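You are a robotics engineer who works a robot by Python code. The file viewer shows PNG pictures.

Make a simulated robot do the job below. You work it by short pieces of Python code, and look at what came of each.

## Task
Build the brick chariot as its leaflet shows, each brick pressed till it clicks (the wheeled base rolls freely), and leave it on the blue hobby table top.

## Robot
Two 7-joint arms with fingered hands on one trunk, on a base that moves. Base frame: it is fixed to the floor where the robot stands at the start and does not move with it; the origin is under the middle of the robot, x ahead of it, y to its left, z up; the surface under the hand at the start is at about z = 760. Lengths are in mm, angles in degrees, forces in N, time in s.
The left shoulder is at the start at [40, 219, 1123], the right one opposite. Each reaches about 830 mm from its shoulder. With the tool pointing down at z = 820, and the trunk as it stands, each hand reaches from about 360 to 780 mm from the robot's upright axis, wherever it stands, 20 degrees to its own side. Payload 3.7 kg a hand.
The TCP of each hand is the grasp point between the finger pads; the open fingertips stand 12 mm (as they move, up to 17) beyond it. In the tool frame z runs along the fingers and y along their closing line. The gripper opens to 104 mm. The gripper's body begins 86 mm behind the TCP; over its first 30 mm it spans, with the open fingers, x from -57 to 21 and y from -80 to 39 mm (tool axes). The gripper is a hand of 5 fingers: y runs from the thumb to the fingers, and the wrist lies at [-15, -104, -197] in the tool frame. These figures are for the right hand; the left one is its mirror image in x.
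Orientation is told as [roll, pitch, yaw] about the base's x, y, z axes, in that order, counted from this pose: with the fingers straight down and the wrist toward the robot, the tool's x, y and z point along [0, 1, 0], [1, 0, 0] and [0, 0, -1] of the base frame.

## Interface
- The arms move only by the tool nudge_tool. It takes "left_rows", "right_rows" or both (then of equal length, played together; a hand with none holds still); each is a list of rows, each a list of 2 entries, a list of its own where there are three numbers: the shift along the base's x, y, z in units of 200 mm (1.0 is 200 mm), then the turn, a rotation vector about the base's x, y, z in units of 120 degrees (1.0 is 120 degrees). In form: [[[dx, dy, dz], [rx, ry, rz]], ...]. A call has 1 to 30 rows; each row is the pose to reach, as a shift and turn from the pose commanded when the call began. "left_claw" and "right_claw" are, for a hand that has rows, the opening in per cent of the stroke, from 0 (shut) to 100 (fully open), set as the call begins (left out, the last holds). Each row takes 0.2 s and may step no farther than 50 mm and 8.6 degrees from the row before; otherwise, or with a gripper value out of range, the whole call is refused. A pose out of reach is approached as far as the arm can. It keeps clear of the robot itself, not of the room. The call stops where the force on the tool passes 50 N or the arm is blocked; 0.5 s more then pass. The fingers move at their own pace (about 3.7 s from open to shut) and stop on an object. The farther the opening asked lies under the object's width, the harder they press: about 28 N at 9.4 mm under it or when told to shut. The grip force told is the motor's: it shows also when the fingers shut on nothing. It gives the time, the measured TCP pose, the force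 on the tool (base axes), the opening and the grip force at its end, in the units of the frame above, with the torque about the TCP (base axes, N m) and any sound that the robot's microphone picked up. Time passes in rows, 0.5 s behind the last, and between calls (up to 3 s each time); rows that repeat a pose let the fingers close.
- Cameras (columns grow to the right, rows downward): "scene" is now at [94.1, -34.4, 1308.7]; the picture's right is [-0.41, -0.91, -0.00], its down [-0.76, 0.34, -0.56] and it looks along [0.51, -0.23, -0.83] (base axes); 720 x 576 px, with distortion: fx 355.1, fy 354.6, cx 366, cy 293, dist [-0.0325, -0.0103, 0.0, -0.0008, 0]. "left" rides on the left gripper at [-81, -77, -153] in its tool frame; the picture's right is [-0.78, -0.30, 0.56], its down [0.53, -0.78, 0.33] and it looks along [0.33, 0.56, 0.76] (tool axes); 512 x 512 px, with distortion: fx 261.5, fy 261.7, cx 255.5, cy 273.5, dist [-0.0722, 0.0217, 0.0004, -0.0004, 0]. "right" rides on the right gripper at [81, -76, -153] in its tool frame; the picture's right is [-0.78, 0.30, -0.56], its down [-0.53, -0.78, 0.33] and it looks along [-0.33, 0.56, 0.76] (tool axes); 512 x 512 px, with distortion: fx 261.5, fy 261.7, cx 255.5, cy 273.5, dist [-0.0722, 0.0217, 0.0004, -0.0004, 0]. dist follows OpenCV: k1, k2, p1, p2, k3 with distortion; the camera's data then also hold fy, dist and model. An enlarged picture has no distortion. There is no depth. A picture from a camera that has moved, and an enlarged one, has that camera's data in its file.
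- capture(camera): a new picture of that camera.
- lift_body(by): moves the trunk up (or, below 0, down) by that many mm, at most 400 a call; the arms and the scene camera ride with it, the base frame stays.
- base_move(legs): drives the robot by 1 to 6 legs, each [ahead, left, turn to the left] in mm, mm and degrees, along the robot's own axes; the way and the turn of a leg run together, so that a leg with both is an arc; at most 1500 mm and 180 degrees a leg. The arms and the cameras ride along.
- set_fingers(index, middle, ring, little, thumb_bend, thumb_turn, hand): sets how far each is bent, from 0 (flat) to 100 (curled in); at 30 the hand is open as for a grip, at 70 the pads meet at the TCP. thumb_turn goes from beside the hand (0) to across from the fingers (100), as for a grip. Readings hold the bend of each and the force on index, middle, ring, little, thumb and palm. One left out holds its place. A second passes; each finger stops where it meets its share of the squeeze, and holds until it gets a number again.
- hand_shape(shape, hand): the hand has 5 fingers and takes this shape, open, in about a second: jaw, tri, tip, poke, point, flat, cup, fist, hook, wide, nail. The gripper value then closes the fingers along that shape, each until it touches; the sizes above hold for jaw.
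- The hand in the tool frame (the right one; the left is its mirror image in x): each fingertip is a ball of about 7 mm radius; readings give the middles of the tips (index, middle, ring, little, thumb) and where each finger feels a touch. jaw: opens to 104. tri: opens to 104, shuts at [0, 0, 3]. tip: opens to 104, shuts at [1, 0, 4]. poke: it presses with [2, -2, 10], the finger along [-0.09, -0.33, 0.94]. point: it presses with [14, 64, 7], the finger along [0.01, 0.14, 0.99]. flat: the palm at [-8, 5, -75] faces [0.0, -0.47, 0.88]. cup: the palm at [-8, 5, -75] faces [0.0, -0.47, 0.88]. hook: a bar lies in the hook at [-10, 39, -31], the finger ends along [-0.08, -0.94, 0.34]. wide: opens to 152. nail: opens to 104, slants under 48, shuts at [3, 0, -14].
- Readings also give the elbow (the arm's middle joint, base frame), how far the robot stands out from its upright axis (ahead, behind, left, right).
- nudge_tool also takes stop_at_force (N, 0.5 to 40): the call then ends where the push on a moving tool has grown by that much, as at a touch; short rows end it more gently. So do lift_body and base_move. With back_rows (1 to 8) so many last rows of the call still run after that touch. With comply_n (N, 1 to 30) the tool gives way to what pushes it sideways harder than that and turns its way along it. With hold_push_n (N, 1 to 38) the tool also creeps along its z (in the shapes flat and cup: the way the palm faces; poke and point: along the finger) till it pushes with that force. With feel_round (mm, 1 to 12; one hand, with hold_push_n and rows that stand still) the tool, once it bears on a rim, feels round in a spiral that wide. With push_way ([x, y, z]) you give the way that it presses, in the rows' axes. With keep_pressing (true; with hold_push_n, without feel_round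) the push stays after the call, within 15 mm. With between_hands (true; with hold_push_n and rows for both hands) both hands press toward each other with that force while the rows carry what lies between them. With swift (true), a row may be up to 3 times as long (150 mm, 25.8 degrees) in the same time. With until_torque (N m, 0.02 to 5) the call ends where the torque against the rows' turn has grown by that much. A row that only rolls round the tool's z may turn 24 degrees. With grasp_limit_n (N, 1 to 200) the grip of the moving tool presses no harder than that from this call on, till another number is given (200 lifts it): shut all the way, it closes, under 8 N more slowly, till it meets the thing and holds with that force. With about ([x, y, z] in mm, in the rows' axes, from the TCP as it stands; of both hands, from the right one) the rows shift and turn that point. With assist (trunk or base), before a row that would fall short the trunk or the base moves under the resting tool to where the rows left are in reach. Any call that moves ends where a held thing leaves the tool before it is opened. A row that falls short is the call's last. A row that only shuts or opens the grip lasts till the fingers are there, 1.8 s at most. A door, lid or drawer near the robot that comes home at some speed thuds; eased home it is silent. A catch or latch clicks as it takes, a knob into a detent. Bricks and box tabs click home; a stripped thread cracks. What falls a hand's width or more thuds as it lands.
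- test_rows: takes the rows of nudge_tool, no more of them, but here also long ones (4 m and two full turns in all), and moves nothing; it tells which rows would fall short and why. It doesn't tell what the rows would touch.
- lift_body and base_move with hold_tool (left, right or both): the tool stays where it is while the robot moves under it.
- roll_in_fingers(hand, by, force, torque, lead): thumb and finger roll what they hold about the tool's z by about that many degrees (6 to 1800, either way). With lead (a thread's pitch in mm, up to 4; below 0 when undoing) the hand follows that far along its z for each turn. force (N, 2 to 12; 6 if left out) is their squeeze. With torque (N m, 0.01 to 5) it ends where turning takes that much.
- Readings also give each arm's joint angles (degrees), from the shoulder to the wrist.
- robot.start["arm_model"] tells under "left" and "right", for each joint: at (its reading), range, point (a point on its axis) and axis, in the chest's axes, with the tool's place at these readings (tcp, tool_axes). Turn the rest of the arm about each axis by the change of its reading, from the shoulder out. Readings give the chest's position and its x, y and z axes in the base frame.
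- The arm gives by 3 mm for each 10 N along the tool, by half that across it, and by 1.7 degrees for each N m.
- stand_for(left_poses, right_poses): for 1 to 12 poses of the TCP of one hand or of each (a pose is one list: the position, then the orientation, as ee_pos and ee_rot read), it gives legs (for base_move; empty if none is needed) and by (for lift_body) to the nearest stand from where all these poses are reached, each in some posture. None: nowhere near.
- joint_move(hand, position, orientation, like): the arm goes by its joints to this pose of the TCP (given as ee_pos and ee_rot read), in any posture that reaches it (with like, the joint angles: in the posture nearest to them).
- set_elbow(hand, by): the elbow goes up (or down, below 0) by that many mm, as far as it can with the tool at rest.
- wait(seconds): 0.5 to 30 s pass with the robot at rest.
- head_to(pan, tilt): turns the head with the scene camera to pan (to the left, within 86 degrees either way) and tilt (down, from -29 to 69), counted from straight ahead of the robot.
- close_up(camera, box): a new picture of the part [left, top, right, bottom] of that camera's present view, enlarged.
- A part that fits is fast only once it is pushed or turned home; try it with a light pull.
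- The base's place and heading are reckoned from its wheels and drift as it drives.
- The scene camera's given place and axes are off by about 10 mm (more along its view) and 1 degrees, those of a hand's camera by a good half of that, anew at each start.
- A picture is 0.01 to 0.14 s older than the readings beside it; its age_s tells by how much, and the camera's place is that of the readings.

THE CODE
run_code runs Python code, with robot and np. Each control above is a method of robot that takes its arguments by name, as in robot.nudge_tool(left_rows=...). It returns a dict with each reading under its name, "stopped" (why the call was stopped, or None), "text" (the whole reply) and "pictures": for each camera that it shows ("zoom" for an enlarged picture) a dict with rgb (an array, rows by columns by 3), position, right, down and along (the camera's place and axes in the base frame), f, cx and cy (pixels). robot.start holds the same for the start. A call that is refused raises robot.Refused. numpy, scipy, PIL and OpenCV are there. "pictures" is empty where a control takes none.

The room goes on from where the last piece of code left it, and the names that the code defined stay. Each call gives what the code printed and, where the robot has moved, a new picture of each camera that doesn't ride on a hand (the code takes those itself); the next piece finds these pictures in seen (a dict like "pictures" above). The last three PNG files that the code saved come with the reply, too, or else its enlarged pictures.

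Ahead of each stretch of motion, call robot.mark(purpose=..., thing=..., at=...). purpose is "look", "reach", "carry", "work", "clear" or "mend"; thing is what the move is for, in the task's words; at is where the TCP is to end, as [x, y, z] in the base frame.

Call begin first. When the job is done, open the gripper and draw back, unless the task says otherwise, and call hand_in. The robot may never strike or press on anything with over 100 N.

Request:
begin()

```text
The code runs in /workdir/runs/start0.
time: 0.0
left_ee_pos: [512.2, 74.4, 1080.1]
left_ee_rot: [0.2, 0.1, 0.0]
left_force: [-0.4, 0.4, 0.8]
left_moment: [0.0, -0.03, -0.01]
left_grip_width: 103.7
left_gripper_force: 0.0
left_shape: jaw
left_bend: [30.0, 30.0, 30.0, 30.0, 30.0, 97.0]
left_finger forces: [0.0, 0.0, 0.0, 0.0, 0.0, 0.1]
left_fingertips: [[-6.5, 57.5, 3.6], [11.5, 59.7, 4.0], [27.9, 60.1, -0.4], [43.0, 56.6, -19.1], [0.5, -59.0, 2.0]]
left_joint angles: [96.1, 27.5, -68.2, 101.4, -115.8, 100.7, -113.8]
left_elbow: [329.6, 349.4, 1161.0]
right_ee_pos: [349.7, -347.1, 1078.6]
right_ee_rot: [0.1, 0.0, 0.0]
right_force: [0.3, 0.2, 0.3]
right_moment: [0.0, 0.03, 0.0]
right_grip_width: 103.9
right_gripper_force: 0.1
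right_shape: jaw
right_bend: [30.0, 30.0, 30.0, 30.0, 30.0, 97.0]
right_finger forces: [0.1, 0.0, 0.1, 0.0, 0.0, 0.1]
right_fingertips: [[6.9, 57.9, 2.7], [-10.7, 58.2, 3.7], [-28.3, 59.4, -0.6], [-42.9, 57.5, -19.2], [0.0, -58.7, 1.8]]
right_joint angles: [37.3, 85.9, 2.2, 130.7, -91.5, 94.5, -139.4]
right_elbow: [66.4, -537.3, 1115.2]
trunk travel left (down, up): [-360.0, 112.0]
robot x, y, heading: [1.1, 3.6, -0.3]
stands out: [588.0, 368.0, 418.0, 606.0]
chest position: [1.5, -2.2, 1121.9]
chest axes: [[1.0, 0.0, -0.0013], [0.0, 1.0, 0.0013], [0.0013, -0.0013, 1.0]]
head pan, tilt: [-24.3, 56.1]
at 0 s; pictures: scene
```

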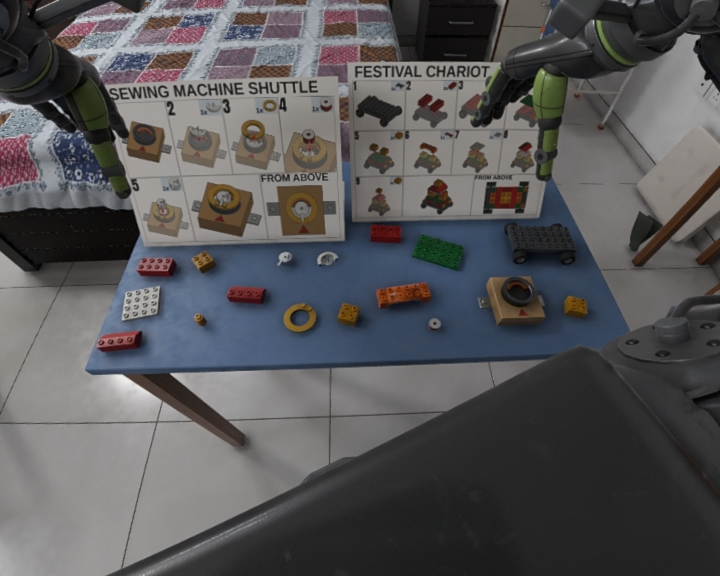

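```python
print(robot.start.keys())
p=robot.start['pictures']['scene']
print({k:v for k,v in p.items() if k!='rgb'})
r=robot.close_up(camera='scene',box=[340,55,560,230])
print(r['text'])
r=robot.close_up(camera='scene',box=[80,220,350,380])
r=robot.close_up(camera='scene',box=[330,200,620,370])
```

```text
dict_keys(['stopped', 'text', 'time', 'left_ee_pos', 'left_ee_rot', 'left_force', 'left_moment', 'left_grip_width', 'left_gripper_force', 'left_shape', 'left_bend', 'left_finger forces', 'left_fingertips', 'left_joint angles', 'left_elbow', 'right_ee_pos', 'right_ee_rot', 'right_force', 'right_moment', 'right_grip_width', 'right_gripper_force', 'right_shape', 'right_bend', 'right_finger forces', 'right_fingertips', 'right_joint angles', 'right_elbow', 'trunk travel left (down, up)', 'robot x, y, heading', 'stands out', 'chest position', 'chest axes', 'head pan, tilt', 'pictures', 'arm_model'])
{'position': array([  94.1,  -34.4, 1308.7]), 'right': array([-4.113e-01, -9.115e-01, -7.000e-04]), 'down': array([-0.7571,  0.3421, -0.5567]), 'along': array([ 0.5076, -0.2285, -0.8307]), 'f': 355.1, 'cx': 366.0, 'cy': 293.0, 'fy': 354.6, 'dist': array([-0.0325, -0.0103,  0.    , -0.0008,  0.    ]), 'model': 'radial', 'age_s': 0.117}
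3.15 times; it has an f, cx and cy of its own
at 0 s; pictures: 002_zoom.png, 003_zoom.png, 004_zoom.png
```

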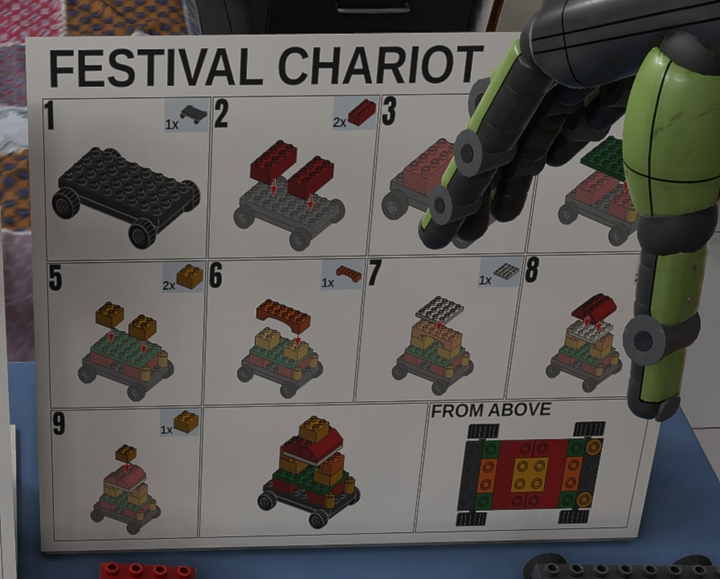

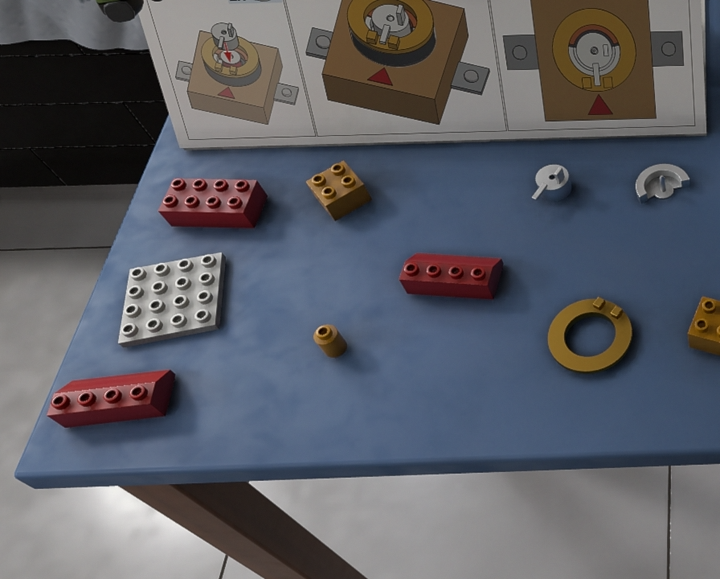

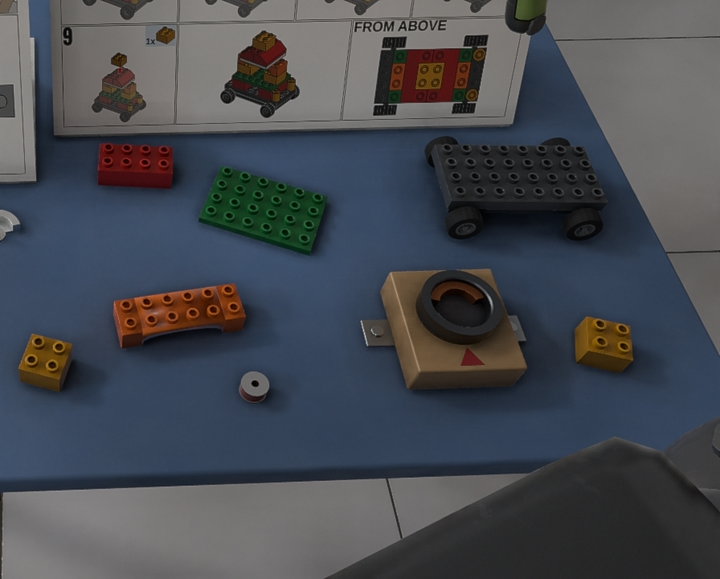

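```python
from PIL import Image
def save(p,name):
    Image.fromarray(p['rgb'] if isinstance(p,dict) else p).save(name)
for c in ['left','right']:
    r=robot.capture(camera=c)
    p=r['pictures'][c]
    print({k:v for k,v in p.items() if k!='rgb'})
    save(p,c+'.png')
print(robot.start['arm_model'])
```

```text
{'position': array([ 436.6,   -6.5, 1232. ]), 'right': array([-0.2965, -0.7757, -0.5571]), 'down': array([-0.7776,  0.5348, -0.3307]), 'along': array([ 0.5545,  0.3351, -0.7618]), 'f': 261.5, 'cx': 255.5, 'cy': 273.5, 'fy': 261.7, 'dist': array([-0.0722,  0.0217,  0.0004, -0.0004,  0.    ]), 'model': 'radial', 'age_s': 0.113}
{'position': array([ 273.5, -266. , 1231.6]), 'right': array([ 0.2951, -0.7779,  0.5548]), 'down': array([-0.7778, -0.5328, -0.3335]), 'along': array([ 0.5551, -0.333 , -0.7622]), 'f': 261.5, 'cx': 255.5, 'cy': 273.5, 'fy': 261.7, 'dist': array([-0.0722,  0.0217,  0.0004, -0.0004,  0.    ]), 'model': 'radial', 'age_s': 0.126}
{'left': {'at': [96.11, 27.47, -68.22, 101.36, -115.78, 100.71, -113.84], 'range': [[-66.0, 170.0], [-23.0, 147.0], [-147.0, 147.0], [2.0, 144.0], [-164.0, 164.0], [-115.0, 115.0], [-172.0, 172.0]], 'point': [[38.5, 152.1, 0.4], [38.5, 220.6, 0.3], [122.5, 264.5, 9.4], [326.0, 350.5, 38.8], [364.0, 272.2, 78.8], [404.8, 93.4, 156.3], [438.0, 93.3, 112.4]], 'axis': [[0.0, -1.0, 0.0013], [-0.1078, 0.0013, 0.9942], [-0.8821, -0.4615, -0.095], [0.2702, -0.3303, -0.9044], [-0.2047, 0.8981, -0.3892], [0.7297, 0.4051, 0.5509], [-0.6031, 0.0014, 0.7977]], 'slides': [False, False, False, False, False, False, False], 'tcp': [509.5, 78.0, -40.8], 'tool_axes': [[0.0, 1.0, -0.0017], [1.0, 0.0, 0.0016], [0.0016, -0.0017, -1.0]]}, 'right': {'at': [37.33, 85.91, 2.17, 130.7, -91.51, 94.54, -139.44], 'range': [[-66.0, 170.0], [-23.0,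 147.0], [-147.0, 147.0], [2.0, 144.0], [-164.0, 164.0], [-115.0, 115.0], [-172.0, 172.0]], 'point': [[38.5, -149.1, 0.8], [38.5, -217.6, 0.9], [42.7, -312.6, -4.3], [67.7, -534.1, -3.9], [130.5, -488.4, 52.2], [241.3, -359.2, 155.6], [274.4, -359.3, 111.7]], 'axis': [[0.0, -1.0, 0.0013], [-0.7944, -0.0008, -0.6075], [0.0433, -0.9975, -0.0553], [-0.6355, -0.0702, 0.7689], [0.5562, 0.6491, 0.519], [-0.5185, 0.7591, -0.3936], [0.6034, -0.0013, -0.7975]], 'slides': [False, False, False, False, False, False, False], 'tcp': [346.1, -344.5, -41.5], 'tool_axes': [[0.0, 1.0, -0.0016], [1.0, 0.0, 0.002], [0.002, -0.0016, -1.0]]}}
at 0 s; pictures: left.png, right.png
```

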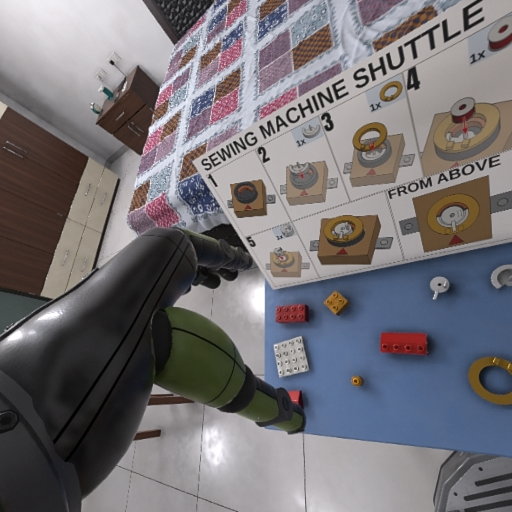

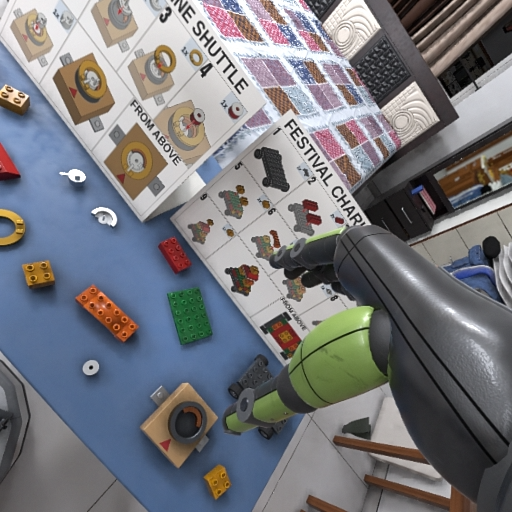

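```python
r=robot.close_up(camera='scene',box=[350,80,460,135])
r=robot.close_up(camera='scene',box=[350,128,460,180])
r=robot.close_up(camera='scene',box=[400,170,540,222])
```

```text
at 0 s; pictures: 007_zoom.png, 008_zoom.png, 009_zoom.png
```

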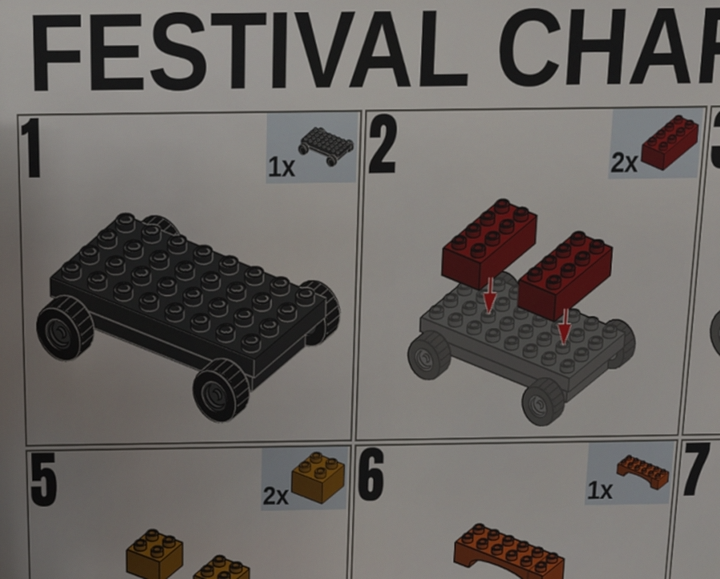

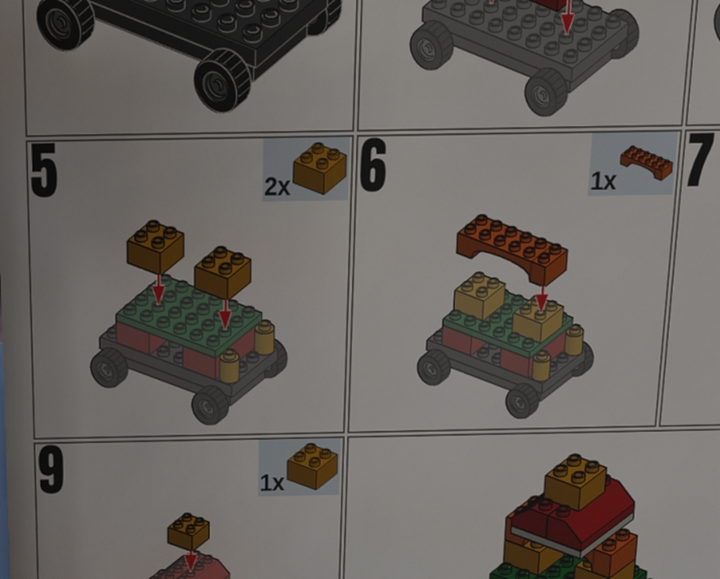

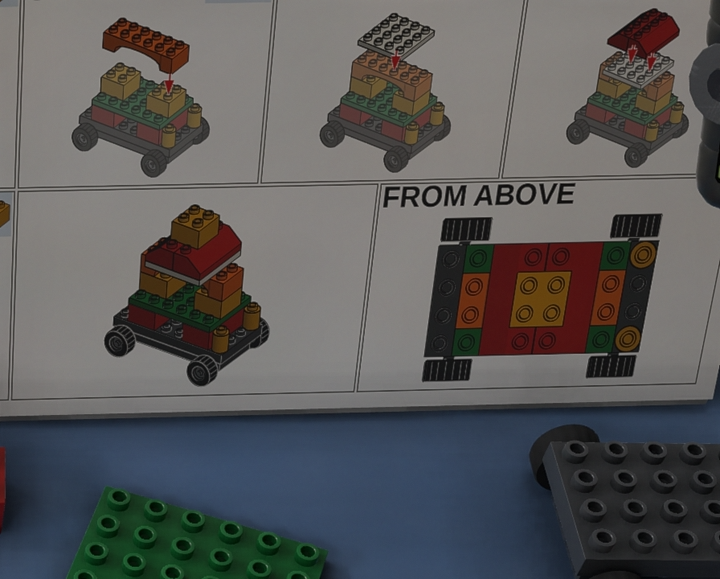

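```python
r=robot.close_up(camera='right',box=[100,320,320,512])
r=robot.close_up(camera='scene',box=[470,170,660,370])
r=robot.close_up(camera='left',box=[250,240,512,470])
```

```text
at 0 s; pictures: 010_zoom.png, 011_zoom.png, 012_zoom.png
```

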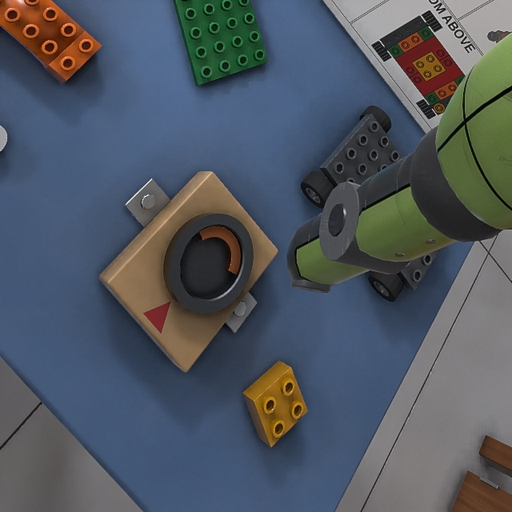

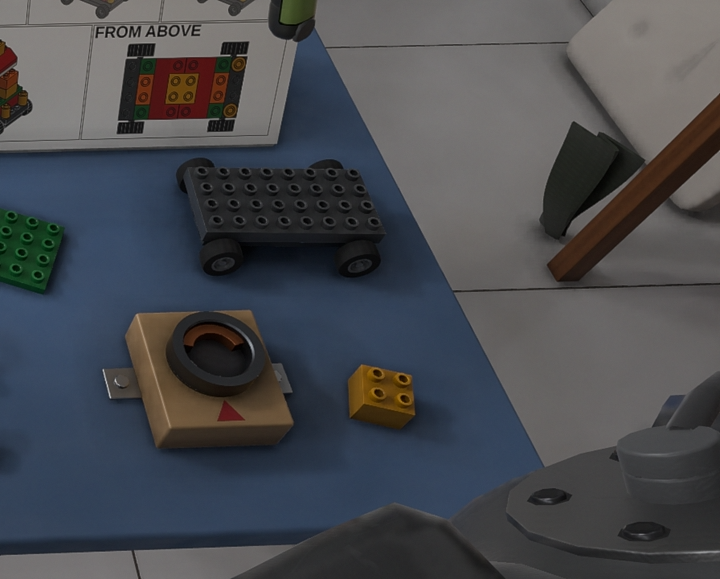

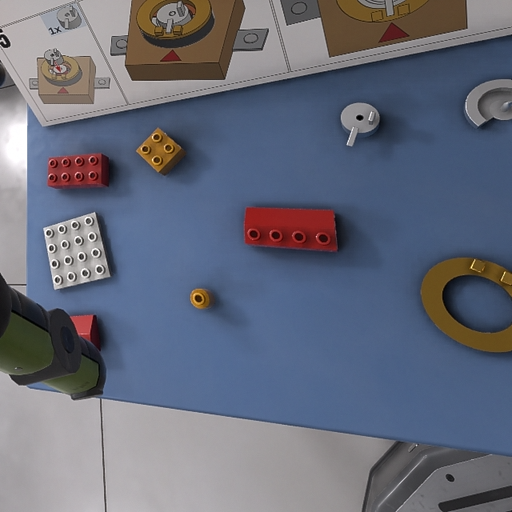

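```python
import cv2
from scipy.spatial.transform import Rotation as Rot
def camR(p): return np.array([p['right'],p['down'],p['along']],float)
def Kof(p): return np.array([[p['f'],0,p['cx']],[0,p.get('fy',p['f']),p['cy']],[0,0,1]],float)
def Dof(p): return np.array(p.get('dist',np.zeros(5)),float)
def proj(p,X):
    X=np.atleast_2d(np.array(X,float))
    c=(X-p['position'])@camR(p).T
    x=c[:,0]/c[:,2]; y=c[:,1]/c[:,2]
    k1,k2,p1,p2,k3=Dof(p); r2=x*x+y*y
    s=1+k1*r2+k2*r2*r2+k3*r2**3
    xd=x*s+2*p1*x*y+p2*(r2+2*x*x); yd=y*s+p1*(r2+2*y*y)+2*p2*x*y
    K=Kof(p)
    uv=np.stack([K[0,0]*xd+K[0,2],K[1,1]*yd+K[1,2]],1)
    uv[(c[:,2]<=0)|(r2>2.6)]=-1e4
    return uv
def ray(p,uv):
    uv=np.atleast_2d(np.array(uv,float))
    n=cv2.undistortPointsIter(uv.reshape(-1,1,2),Kof(p),Dof(p),None,None,(3,50,1e-9)).reshape(-1,2)
    d=np.c_[n,np.ones(len(n))]@camR(p)
    return d/np.linalg.norm(d,axis=1,keepdims=True)
def onz(p,uv,z):
    d=ray(p,uv); t=(z-p['position'][2])/d[:,2]
    return p['position']+d*t[:,None]
def tri(obs):
    A=np.zeros((3,3));b=np.zeros(3)
    for p,uv in obs:
        d=ray(p,uv)[0];M=np.eye(3)-np.outer(d,d);A+=M;b+=M@p['position']
    X=np.linalg.solve(A,b)
    return X,[np.linalg.norm(np.cross(X-p['position'],ray(p,uv)[0])) for p,uv in obs]
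def topdown(p,z,xr,yr,s=1.0,grid=50):
    xs=np.arange(xr[1],xr[0],-1/s); ys=np.arange(yr[1],yr[0],-1/s)
    Y,X=np.meshgrid(ys,xs)
    uv=proj(p,np.c_[X.ravel(),Y.ravel(),np.full(X.size,z)]).astype(np.float32)
    im=cv2.remap(p['rgb'],uv[:,0].reshape(X.shape),uv[:,1].reshape(X.shape),cv2.INTER_CUBIC)
    im=np.ascontiguousarray(im)
    if grid:
        ov=im.copy()
        for x in range(int(np.ceil(xr[0]/grid))*grid,int(xr[1])+1,grid):
            r=int(round((xr[1]-x)*s)); cv2.line(ov,(0,r),(im.shape[1],r),(255,255,255),1); cv2.putText(im,str(x),(2,r-2),0,0.4,(255,255,0),1);cv2.putText(ov,str(x),(2,r-2),0,0.4,(255,255,0),1)
        for y in range(int(np.ceil(yr[0]/grid))*grid,int(yr[1])+1,grid):
            c=int(round((yr[1]-y)*s)); cv2.line(ov,(c,0),(c,im.shape[0]),(255,255,255),1); cv2.putText(im,str(y),(c+2,12),0,0.4,(255,255,0),1);cv2.putText(ov,str(y),(c+2,12),0,0.4,(255,255,0),1)
        im=cv2.addWeighted(im,0.75,ov,0.25,0)
    return im
S0=robot.capture(camera='scene')['pictures']['scene']
L0=robot.capture(camera='left')['pictures']['left']
R0=robot.capture(camera='right')['pictures']['right']
for n,p in [('s',S0),('l',L0),('r',R0)]:
    save(topdown(p,760,(0,850),(-700,400),0.9),n+'.png')
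```

```text
at 0 s; pictures: s.png, l.png, r.png
```

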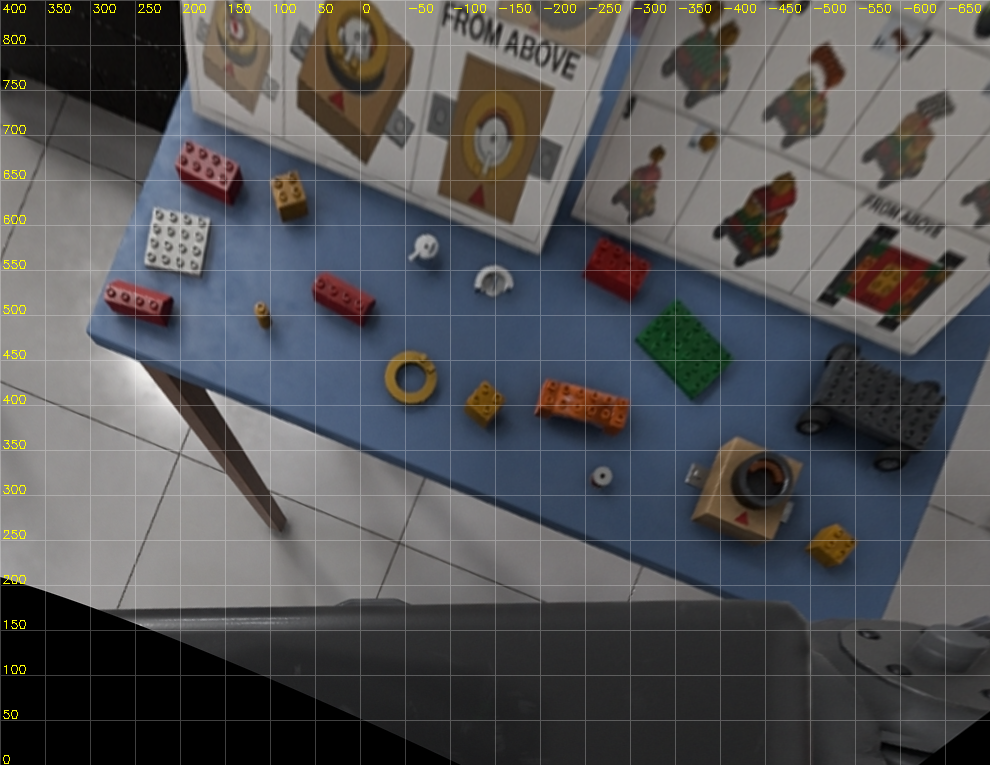

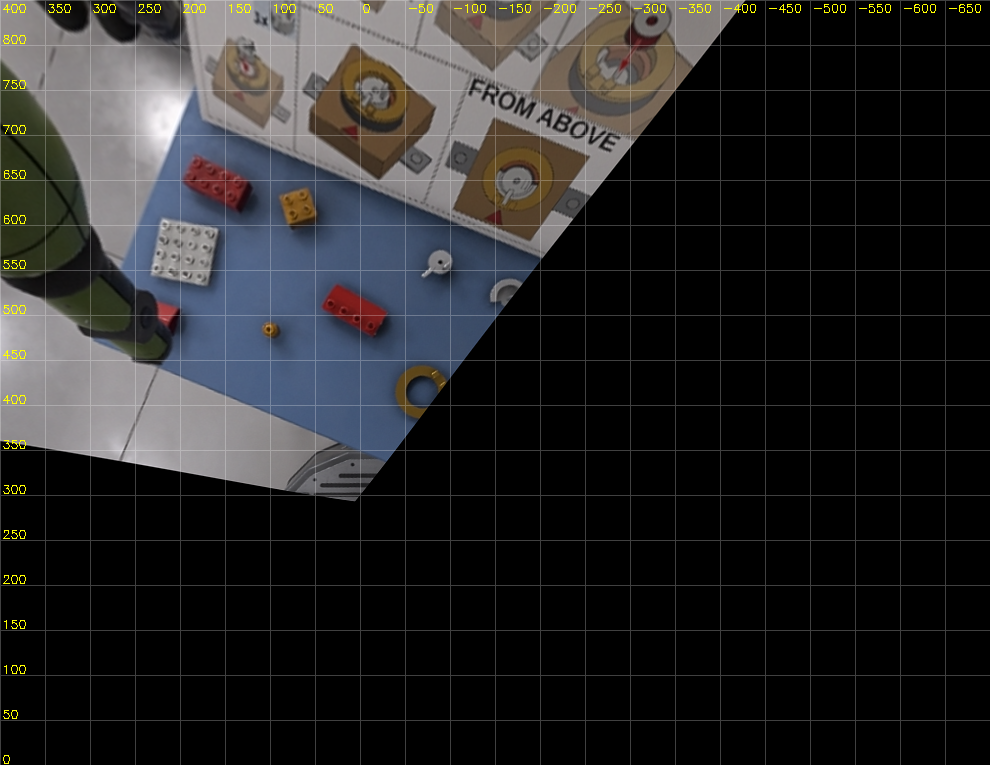

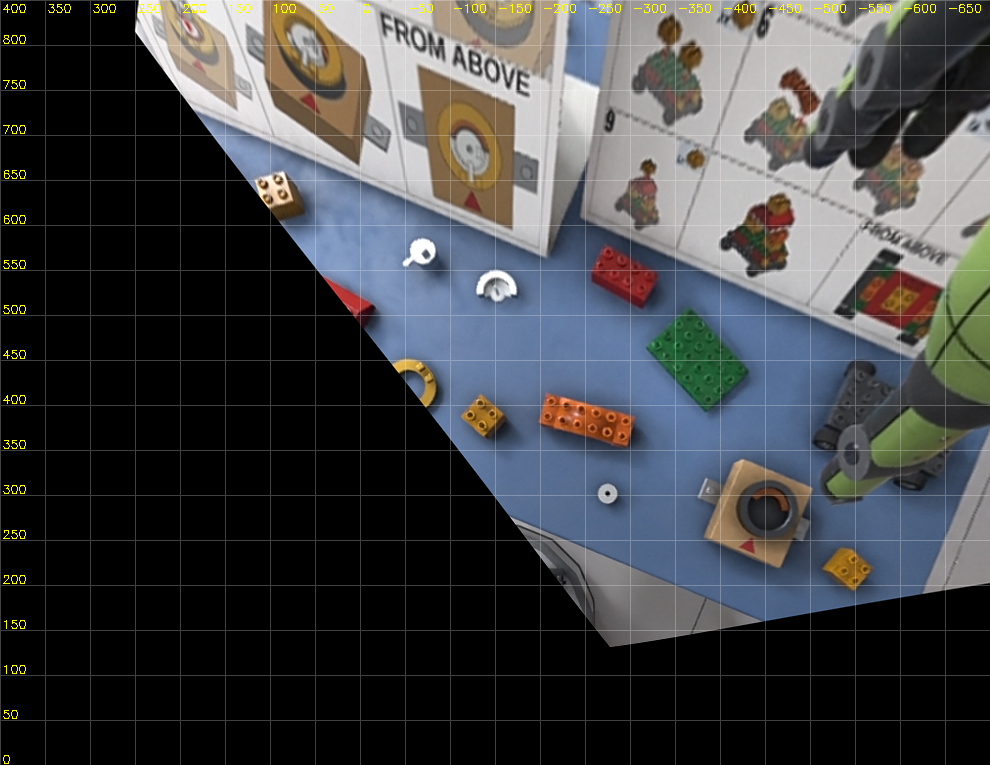

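```python
import time, os
print(os.cpu_count())
def zoom_at(cam,X,half_mm=None,mag=6,base=None):
    b=base if base is not None else robot.capture(camera=cam)['pictures'][cam]
    H,W=b['rgb'].shape[:2]
    uv=proj(b,X)[0]
    if half_mm is not None:
        d=(np.array(X)-b['position'])@b['along']
        mag=min(6,max(1.05,H/(2*half_mm*b['f']/d)))
    w,h=W/mag,H/mag
    l=min(max(uv[0]-w/2,0),W-w); t=min(max(uv[1]-h/2,0),H-h)
    r=robot.close_up(camera=cam,box=[int(round(l)),int(round(t)),int(round(l+w)),int(round(t+h))])
    z=r['pictures']['zoom']; z['cam']=cam; z['base']={k:v for k,v in b.items() if k!='rgb'}
    return z
t=time.time()
z1=zoom_at('scene',[455,-360,765],base=S0)
z2=zoom_at('scene',[390,-565,780],base=S0)
z3=zoom_at('right',[455,-372,765],base=R0)
print(time.time()-t)
for z in (z1,z3): print({k:v for k,v in z.items() if k not in('rgb','base')},z['rgb'].shape)
```

```text
2
2.7242705821990967
{'position': array([  94.1,  -34.4, 1308.7]), 'right': array([-4.113e-01, -9.115e-01, -7.000e-04]), 'down': array([-0.7571,  0.3421, -0.5567]), 'along': array([ 0.5076, -0.2285, -0.8307]), 'f': 2111.8, 'cx': -83.4, 'cy': 535.6, 'age_s': 0.117, 'cam': 'scene'} (579, 720, 3)
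{'position': array([ 273.5, -266. , 1231.6]), 'right': array([ 0.2951, -0.7779,  0.5548]), 'down': array([-0.7778, -0.5328, -0.3335]), 'along': array([ 0.5551, -0.333 , -0.7622]), 'f': 1531.1, 'cx': 642.1, 'cy': 32.5, 'age_s': 0.126, 'cam': 'right'} (512, 512, 3)
at 0 s; pictures: 016_zoom.png, 017_zoom.png, 018_zoom.png
```

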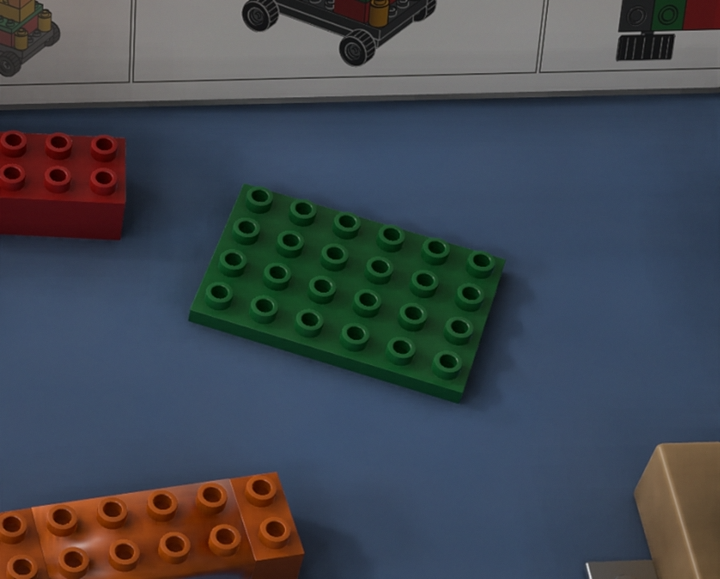

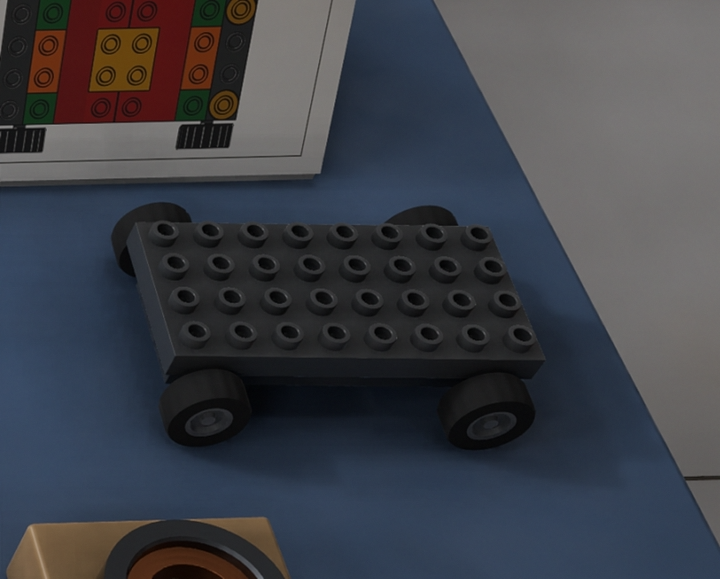

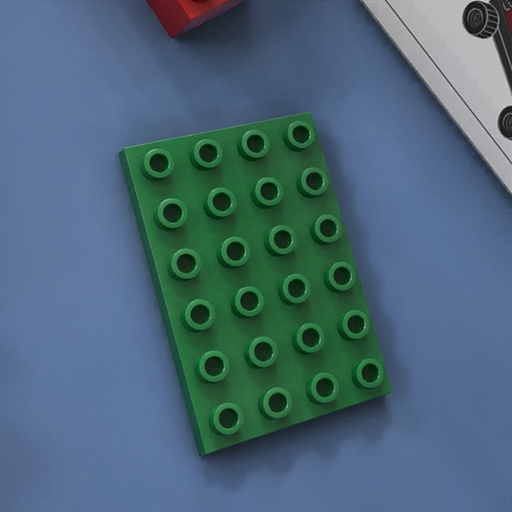

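```python
np.set_printoptions(precision=2,suppress=True,linewidth=150)
a=[(258.5,196),(481,260),(447,361),(218,292)]
b=[(300,133),(370,373),(227,417),(157,163)]
P=[]
for u,v in zip(a,b):
    X,e=tri([(z1,u),(z3,v)]);P.append(X);print(X,np.array(e))
P=np.array(P);print(np.linalg.norm(P-np.roll(P,-1,0),axis=1))
for z,u in((z1,a),(z3,b)):
    Q=onz(z,u,770);print(np.linalg.norm(Q-np.roll(Q,-1,0),axis=1))
def height(p,top,bot,zb):
    B=onz(p,bot,zb)[0]; hs=np.arange(0,60,0.05)
    e=np.linalg.norm(proj(p,B+np.outer(hs,[0,0,1]))-np.array(top),axis=1)
    return hs[e.argmin()],e.min()
print(height(z1,(463,391),(461,403),760),height(z1,(125,203),(121,239),760))
print('base',onz(z2,[(163,230),(478,234),(521,335),(195,331)],795))
print('table',onz(S0,[(86,368),(560,353),(140,235),(628,328),(560,195)],760))
```

```text
[ 515.7 -366.3  743.7] [7.61 7.61]
[ 450.39 -420.    752.32] [10.25 10.25]
[ 413.97 -381.29  758.12] [9.81 9.81]
[ 476.56 -327.26  751.6 ] [7.71 7.71]
[85.   53.46 82.94 55.85]
[77.86 46.7  77.82 46.46]
[82.   49.01 81.17 49.21]
(np.float64(5.95), np.float64(2.2462911816498896)) (np.float64(18.0), np.float64(0.4475608298824617))
base [[ 432.18 -509.7   795.  ]
 [ 385.84 -607.59  795.  ]
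 [ 343.89 -588.25  795.  ]
 [ 389.98 -490.56  795.  ]]
table [[ 484.11  302.34  760.  ]
 [ 182.96 -433.92  760.  ]
 [ 762.8   191.37  760.  ]
 [ 168.33 -580.4   760.  ]
 [ 493.92 -709.47  760.  ]]
at 0 s; pictures: none, as the robot has not moved
```

```python
from scipy import ndimage as ndi
from scipy.optimize import least_squares, minimize
PIT=16.0; SH=3.4
def grid(nx,ny): return np.array([[(i-(nx-1)/2)*PIT,(j-(ny-1)/2)*PIT] for i in range(nx) for j in range(ny)])
# part frame: origin = middle of bottom face, x along the long side
KIND={'base':dict(n=(8,4),h=30.0,st=grid(8,4)),'b24':dict(n=(4,2),h=19.2,st=grid(4,2)),'b22':dict(n=(2,2),h=19.2,st=grid(2,2)),
 'green':dict(n=(6,4),h=6.4,st=grid(6,4)),'white':dict(n=(4,4),h=6.4,st=grid(4,4)),'arch':dict(n=(6,2),h=19.2,st=grid(6,2)),
 'slope':dict(n=(4,2),h=19.2,st=grid(4,1)+[0,8]),'round':dict(n=(1,1),h=19.2,st=grid(1,1))}
def T_of(pos,R):
    T=np.eye(4);T[:3,:3]=R;T[:3,3]=pos;return T
def Rz(a): return Rot.from_euler('z',a,degrees=True).as_matrix()
def Tp(x,y,z,yaw): return T_of([x,y,z],Rz(yaw))
def app(T,X): return np.atleast_2d(X)@T[:3,:3].T+T[:3,3]
def studs(kind):
    k=KIND[kind]; return np.c_[k['st'],np.full(len(k['st']),k['h']+SH)]
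RIN,ROUT=2.9,4.8
def rectify(p,T,z,hx,hy,s=6,c=(0,0)):
    xs=np.arange(-hx*s,hx*s+1)/s+c[0]; ys=np.arange(-hy*s,hy*s+1)/s+c[1]
    X,Y=np.meshgrid(xs,ys)
    uv=proj(p,app(T,np.c_[X.ravel(),Y.ravel(),np.full(X.size,z)])).astype(np.float32)
    im=cv2.remap(p['rgb'].astype(np.float32),uv[:,0].reshape(X.shape),uv[:,1].reshape(X.shape),cv2.INTER_CUBIC,borderMode=cv2.BORDER_REPLICATE)
    H,W=p['rgb'].shape[:2]
    ok=((uv[:,0]>1)&(uv[:,0]<W-2)&(uv[:,1]>1)&(uv[:,1]<H-2)).reshape(X.shape)
    return im,xs,ys,ok
def ringmap(im,ok,s=6,rin=None,rout=None):
    rin=rin or RIN; rout=rout or ROUT
    g=np.log(im.max(2).clip(0)+15); g=cv2.GaussianBlur(g,(0,0),0.2*s)
    gy,gx=np.gradient(g); gx*=s;gy*=s
    m=np.hypot(gx,gy); w=ok/(m+0.12); gx=(gx*w).astype(np.float32); gy=(gy*w).astype(np.float32)
    n=int(6*s); Y,X=np.mgrid[-n:n+1,-n:n+1]/s; r=np.hypot(X,Y)+1e-9; cx,cy=X/r,Y/r
    f=lambda a,k: cv2.filter2D(a,-1,k.astype(np.float32),borderType=cv2.BORDER_CONSTANT)
    k=np.exp(-(r-rin)**2/(2*0.15**2));k/=k.sum()
    a=f(gx,k*cx)+f(gy,k*cy)
    k=np.exp(-(r-rout)**2/(2*0.15**2));k/=k.sum()
    b=f(gx*gx,k*cx*cx)+f(gy*gy,k*cy*cy)+2*f(gx*gy,k*cx*cy)
    return a+0.6*b
def detect(p,kind,T,search=6,dang=6,loc=1.2,s=6,thr=0.5):
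    k=KIND[kind]; st=k['st']; z=k['h']+SH
    hx=int(abs(st[:,0]).max()+search+12); hy=int(abs(st[:,1]).max()+search+14)
    im,xs,ys,ok=rectify(p,T,z,hx,hy,s); M=ringmap(im,ok,s)
    Mb=cv2.GaussianBlur(cv2.dilate(M,np.ones((5,5))),(0,0),1.5)
    best=(-9,)
    d=np.arange(-search,search+.01,0.34); DX,DY=np.meshgrid(d,d)
    for a in (np.arange(-dang,dang+.1,1.0) if len(st)>1 else [0]):
        q=st@Rz(a)[:2,:2].T; sc=np.zeros(DX.shape)
        for x,y in q: sc+=ndi.map_coordinates(Mb,[(y+DY+hy)*s,(x+DX+hx)*s],order=1)
        i=np.unravel_index(sc.argmax(),sc.shape)
        if sc[i]>best[0]: best=(sc[i],q+[DX[i],DY[i]])
    out=[]
    n=int(loc*s)
    for i,(x,y) in enumerate(best[1]):
        c=int(round((x+hx)*s)); r=int(round((y+hy)*s))
        w=M[max(r-n,0):r+n+1,max(c-n,0):c+n+1]
        if w.shape!=(2*n+1,2*n+1): continue
        a,b=np.unravel_index(w.argmax(),w.shape)
        if a in(0,2*n) or b in (0,2*n) or w[a,b]<thr: continue
        da=0.5*(w[a-1,b]-w[a+1,b])/(w[a-1,b]-2*w[a,b]+w[a+1,b]); db=0.5*(w[a,b-1]-w[a,b+1])/(w[a,b-1]-2*w[a,b]+w[a,b+1])
        X=[(c-n+b+db)/s-hx,(r-n+a+da)/s-hy,z]
        out.append((i,proj(p,app(T,X))[0],float(w[a,b])))
    return out
def drawdet(p,det):
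    im=p['rgb'].copy()
    for i,uv,sc in det:
        cv2.circle(im,tuple(np.round(uv*16).astype(int)),24,(0,255,255),-1,cv2.LINE_AA,4)
    return im
for rin in (2.5,2.7,2.9,3.1):
  for ro in (4.6,4.8,5.0):
    RIN,ROUT=rin,ro
    d3=detect(z3,'green',Tp(443,-368,769,39),search=15)
    d1=detect(z1,'green',Tp(467,-364,745,39),search=15)
    print(rin,ro,len(d3),np.mean([d[2] for d in d3]),len(d1),np.mean([d[2] for d in d1]))
RIN,ROUT=2.8,4.8
d2=detect(z2,'base',Tp(398,-565,745,65),search=10);print(len(d2),[round(d[2],2) for d in d2])
save(drawdet(z1,d1),'a.png');save(drawdet(z2,d2),'b.png');save(drawdet(z3,d3),'c.png')
```

```text
2.5 4.6 24 1.0795841962099075 24 1.1210112323363621
2.5 4.8 24 1.035496436059475 24 1.1010791112979252
2.5 5.0 24 0.9221282328168551 24 1.0309243301550548
2.7 4.6 24 1.2207985023657482 24 1.1736940791209538
2.7 4.8 24 1.1770081669092178 24 1.1533766984939575
2.7 5.0 24 1.0605058073997498 24 1.0831198990345001
2.9 4.6 24 1.2437518288691838 24 1.1664310892422993
2.9 4.8 24 1.199058731396993 24 1.1456391563018162
2.9 5.0 24 1.0841459433237712 24 1.0767607688903809
3.1 4.6 24 1.1787868241469066 24 1.097318674127261
3.1 4.8 24 1.1333843618631363 24 1.0751287937164307
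3.1 5.0 24 1.0260023375352223 24 1.0091170022885005
32 [1.12, 1.16, 1.14, 1.15, 1.18, 1.19, 1.18, 1.15, 1.13, 1.17, 1.18, 1.17, 1.12, 1.18, 1.18, 1.17, 1.11, 1.17, 1.19, 1.13, 1.11, 1.18, 1.17, 1.15, 1.11, 1.18, 1.17, 1.15, 1.18, 1.15, 1.15, 1.13]
at 0 s; pictures: a.png, b.png, c.png
```

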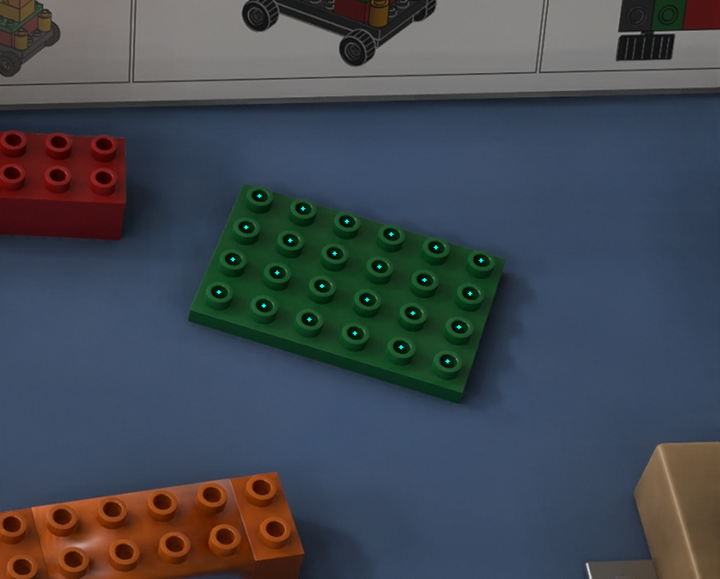

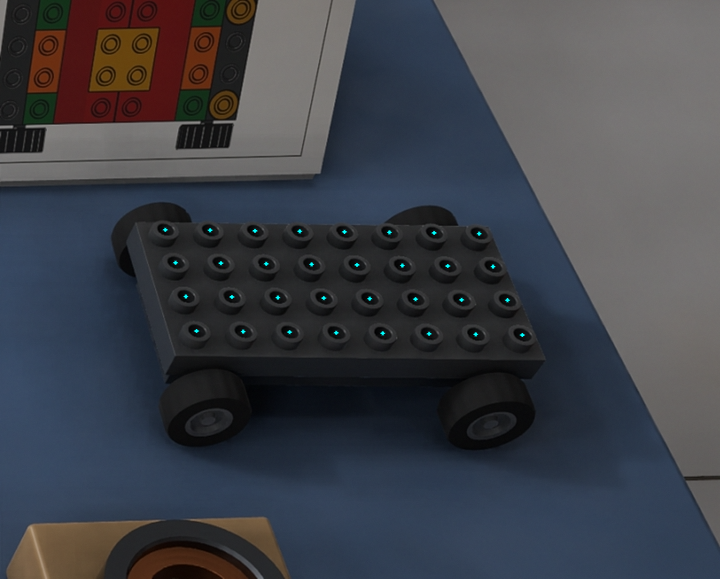

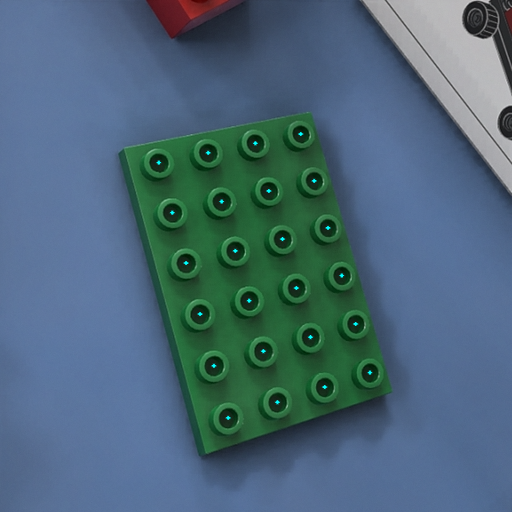

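```python
RIN,ROUT=2.8,4.65
PART={'base':'base','redR':'b24','redL':'b24','green':'green','white':'white','arch':'arch','yA':'b22','yB':'b22','yC':'b22','sl1':'slope','sl2':'slope','rd1':'round'}
yaw0={'base':65,'redR':63,'redL':63,'green':39,'white':80,'arch':77,'yA':15,'yB':55,'yC':50,'sl1':63,'sl2':75,'rd1':0}
pix={'scene':{'base':(540,237),'redR':(386,229),'redL':(155,262),'green':(438,250),'white':(141,301),'arch':(403,292),'yA':(202,258),'yB':(348,311),'yC':(577,303),'sl1':(245,292),'sl2':(115,341),'rd1':(198,316)},
 'right':{'redR':(175,253),'green':(189,315),'arch':(106,312),'yB':(37,271),'yA':(13,96)},
 'left':{'redL':(290,312),'white':(291,356),'yA':(336,300),'sl1':(403,348),'rd1':(356,381)}}
zt={'scene':745,'right':769,'left':760}
OBS=[]
def sheet(ims,n=4,w=300):
    ims=[cv2.resize(i,(w,int(w*i.shape[0]/i.shape[1])),interpolation=cv2.INTER_AREA) for i in ims]
    h=max(i.shape[0] for i in ims); rows=-(-len(ims)//n)
    o=np.zeros((rows*h,n*w,3),np.uint8)
    for k,i in enumerate(ims): o[(k//n)*h:(k//n)*h+i.shape[0],(k%n)*w:(k%n+1)*w]=i
    return o
for cam,b in (('scene',S0),('right',R0),('left',L0)):
    ims=[]
    for n,uv in pix[cam].items():
        kd=PART[n]; X=onz(b,uv,zt[cam]+KIND[kd]['h']+SH)[0]
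        z=zoom_at(cam,X,base=b)
        T=Tp(X[0],X[1],zt[cam],yaw0[n]); T[:2,3]-=T[:2,:2]@KIND[kd]['st'].mean(0)
        d=detect(z,kd,T,search=7,dang=12)
        print(cam,n,len(d),len(KIND[kd]['st']),np.min([x[2] for x in d]).round(2))
        OBS.append(dict(p=z,cam=cam,obj=n,kind=kd,det=d,stand=0)); ims.append(drawdet(z,d))
    save(sheet(ims),cam+'.png')
```

```text
scene base 32 32 1.13
scene redR 8 8 1.11
scene redL 8 8 1.21
scene green 24 24 1.15
scene white 16 16 1.13
scene arch 12 12 1.06
scene yA 4 4 1.2
scene yB 4 4 1.14
scene yC 4 4 1.07
scene sl1 4 4 1.17
scene sl2 4 4 1.14
scene rd1 1 1 1.23
right redR 8 8 1.19
right green 24 24 1.22
right arch 12 12 1.08
right yB 4 4 1.21
right yA 4 4 1.18
left redL 8 8 1.2
left white 16 16 1.16
left yA 4 4 1.19
left sl1 4 4 1.21
left rd1 1 1 1.23
at 0 s; pictures: scene.png, right.png, left.png
```

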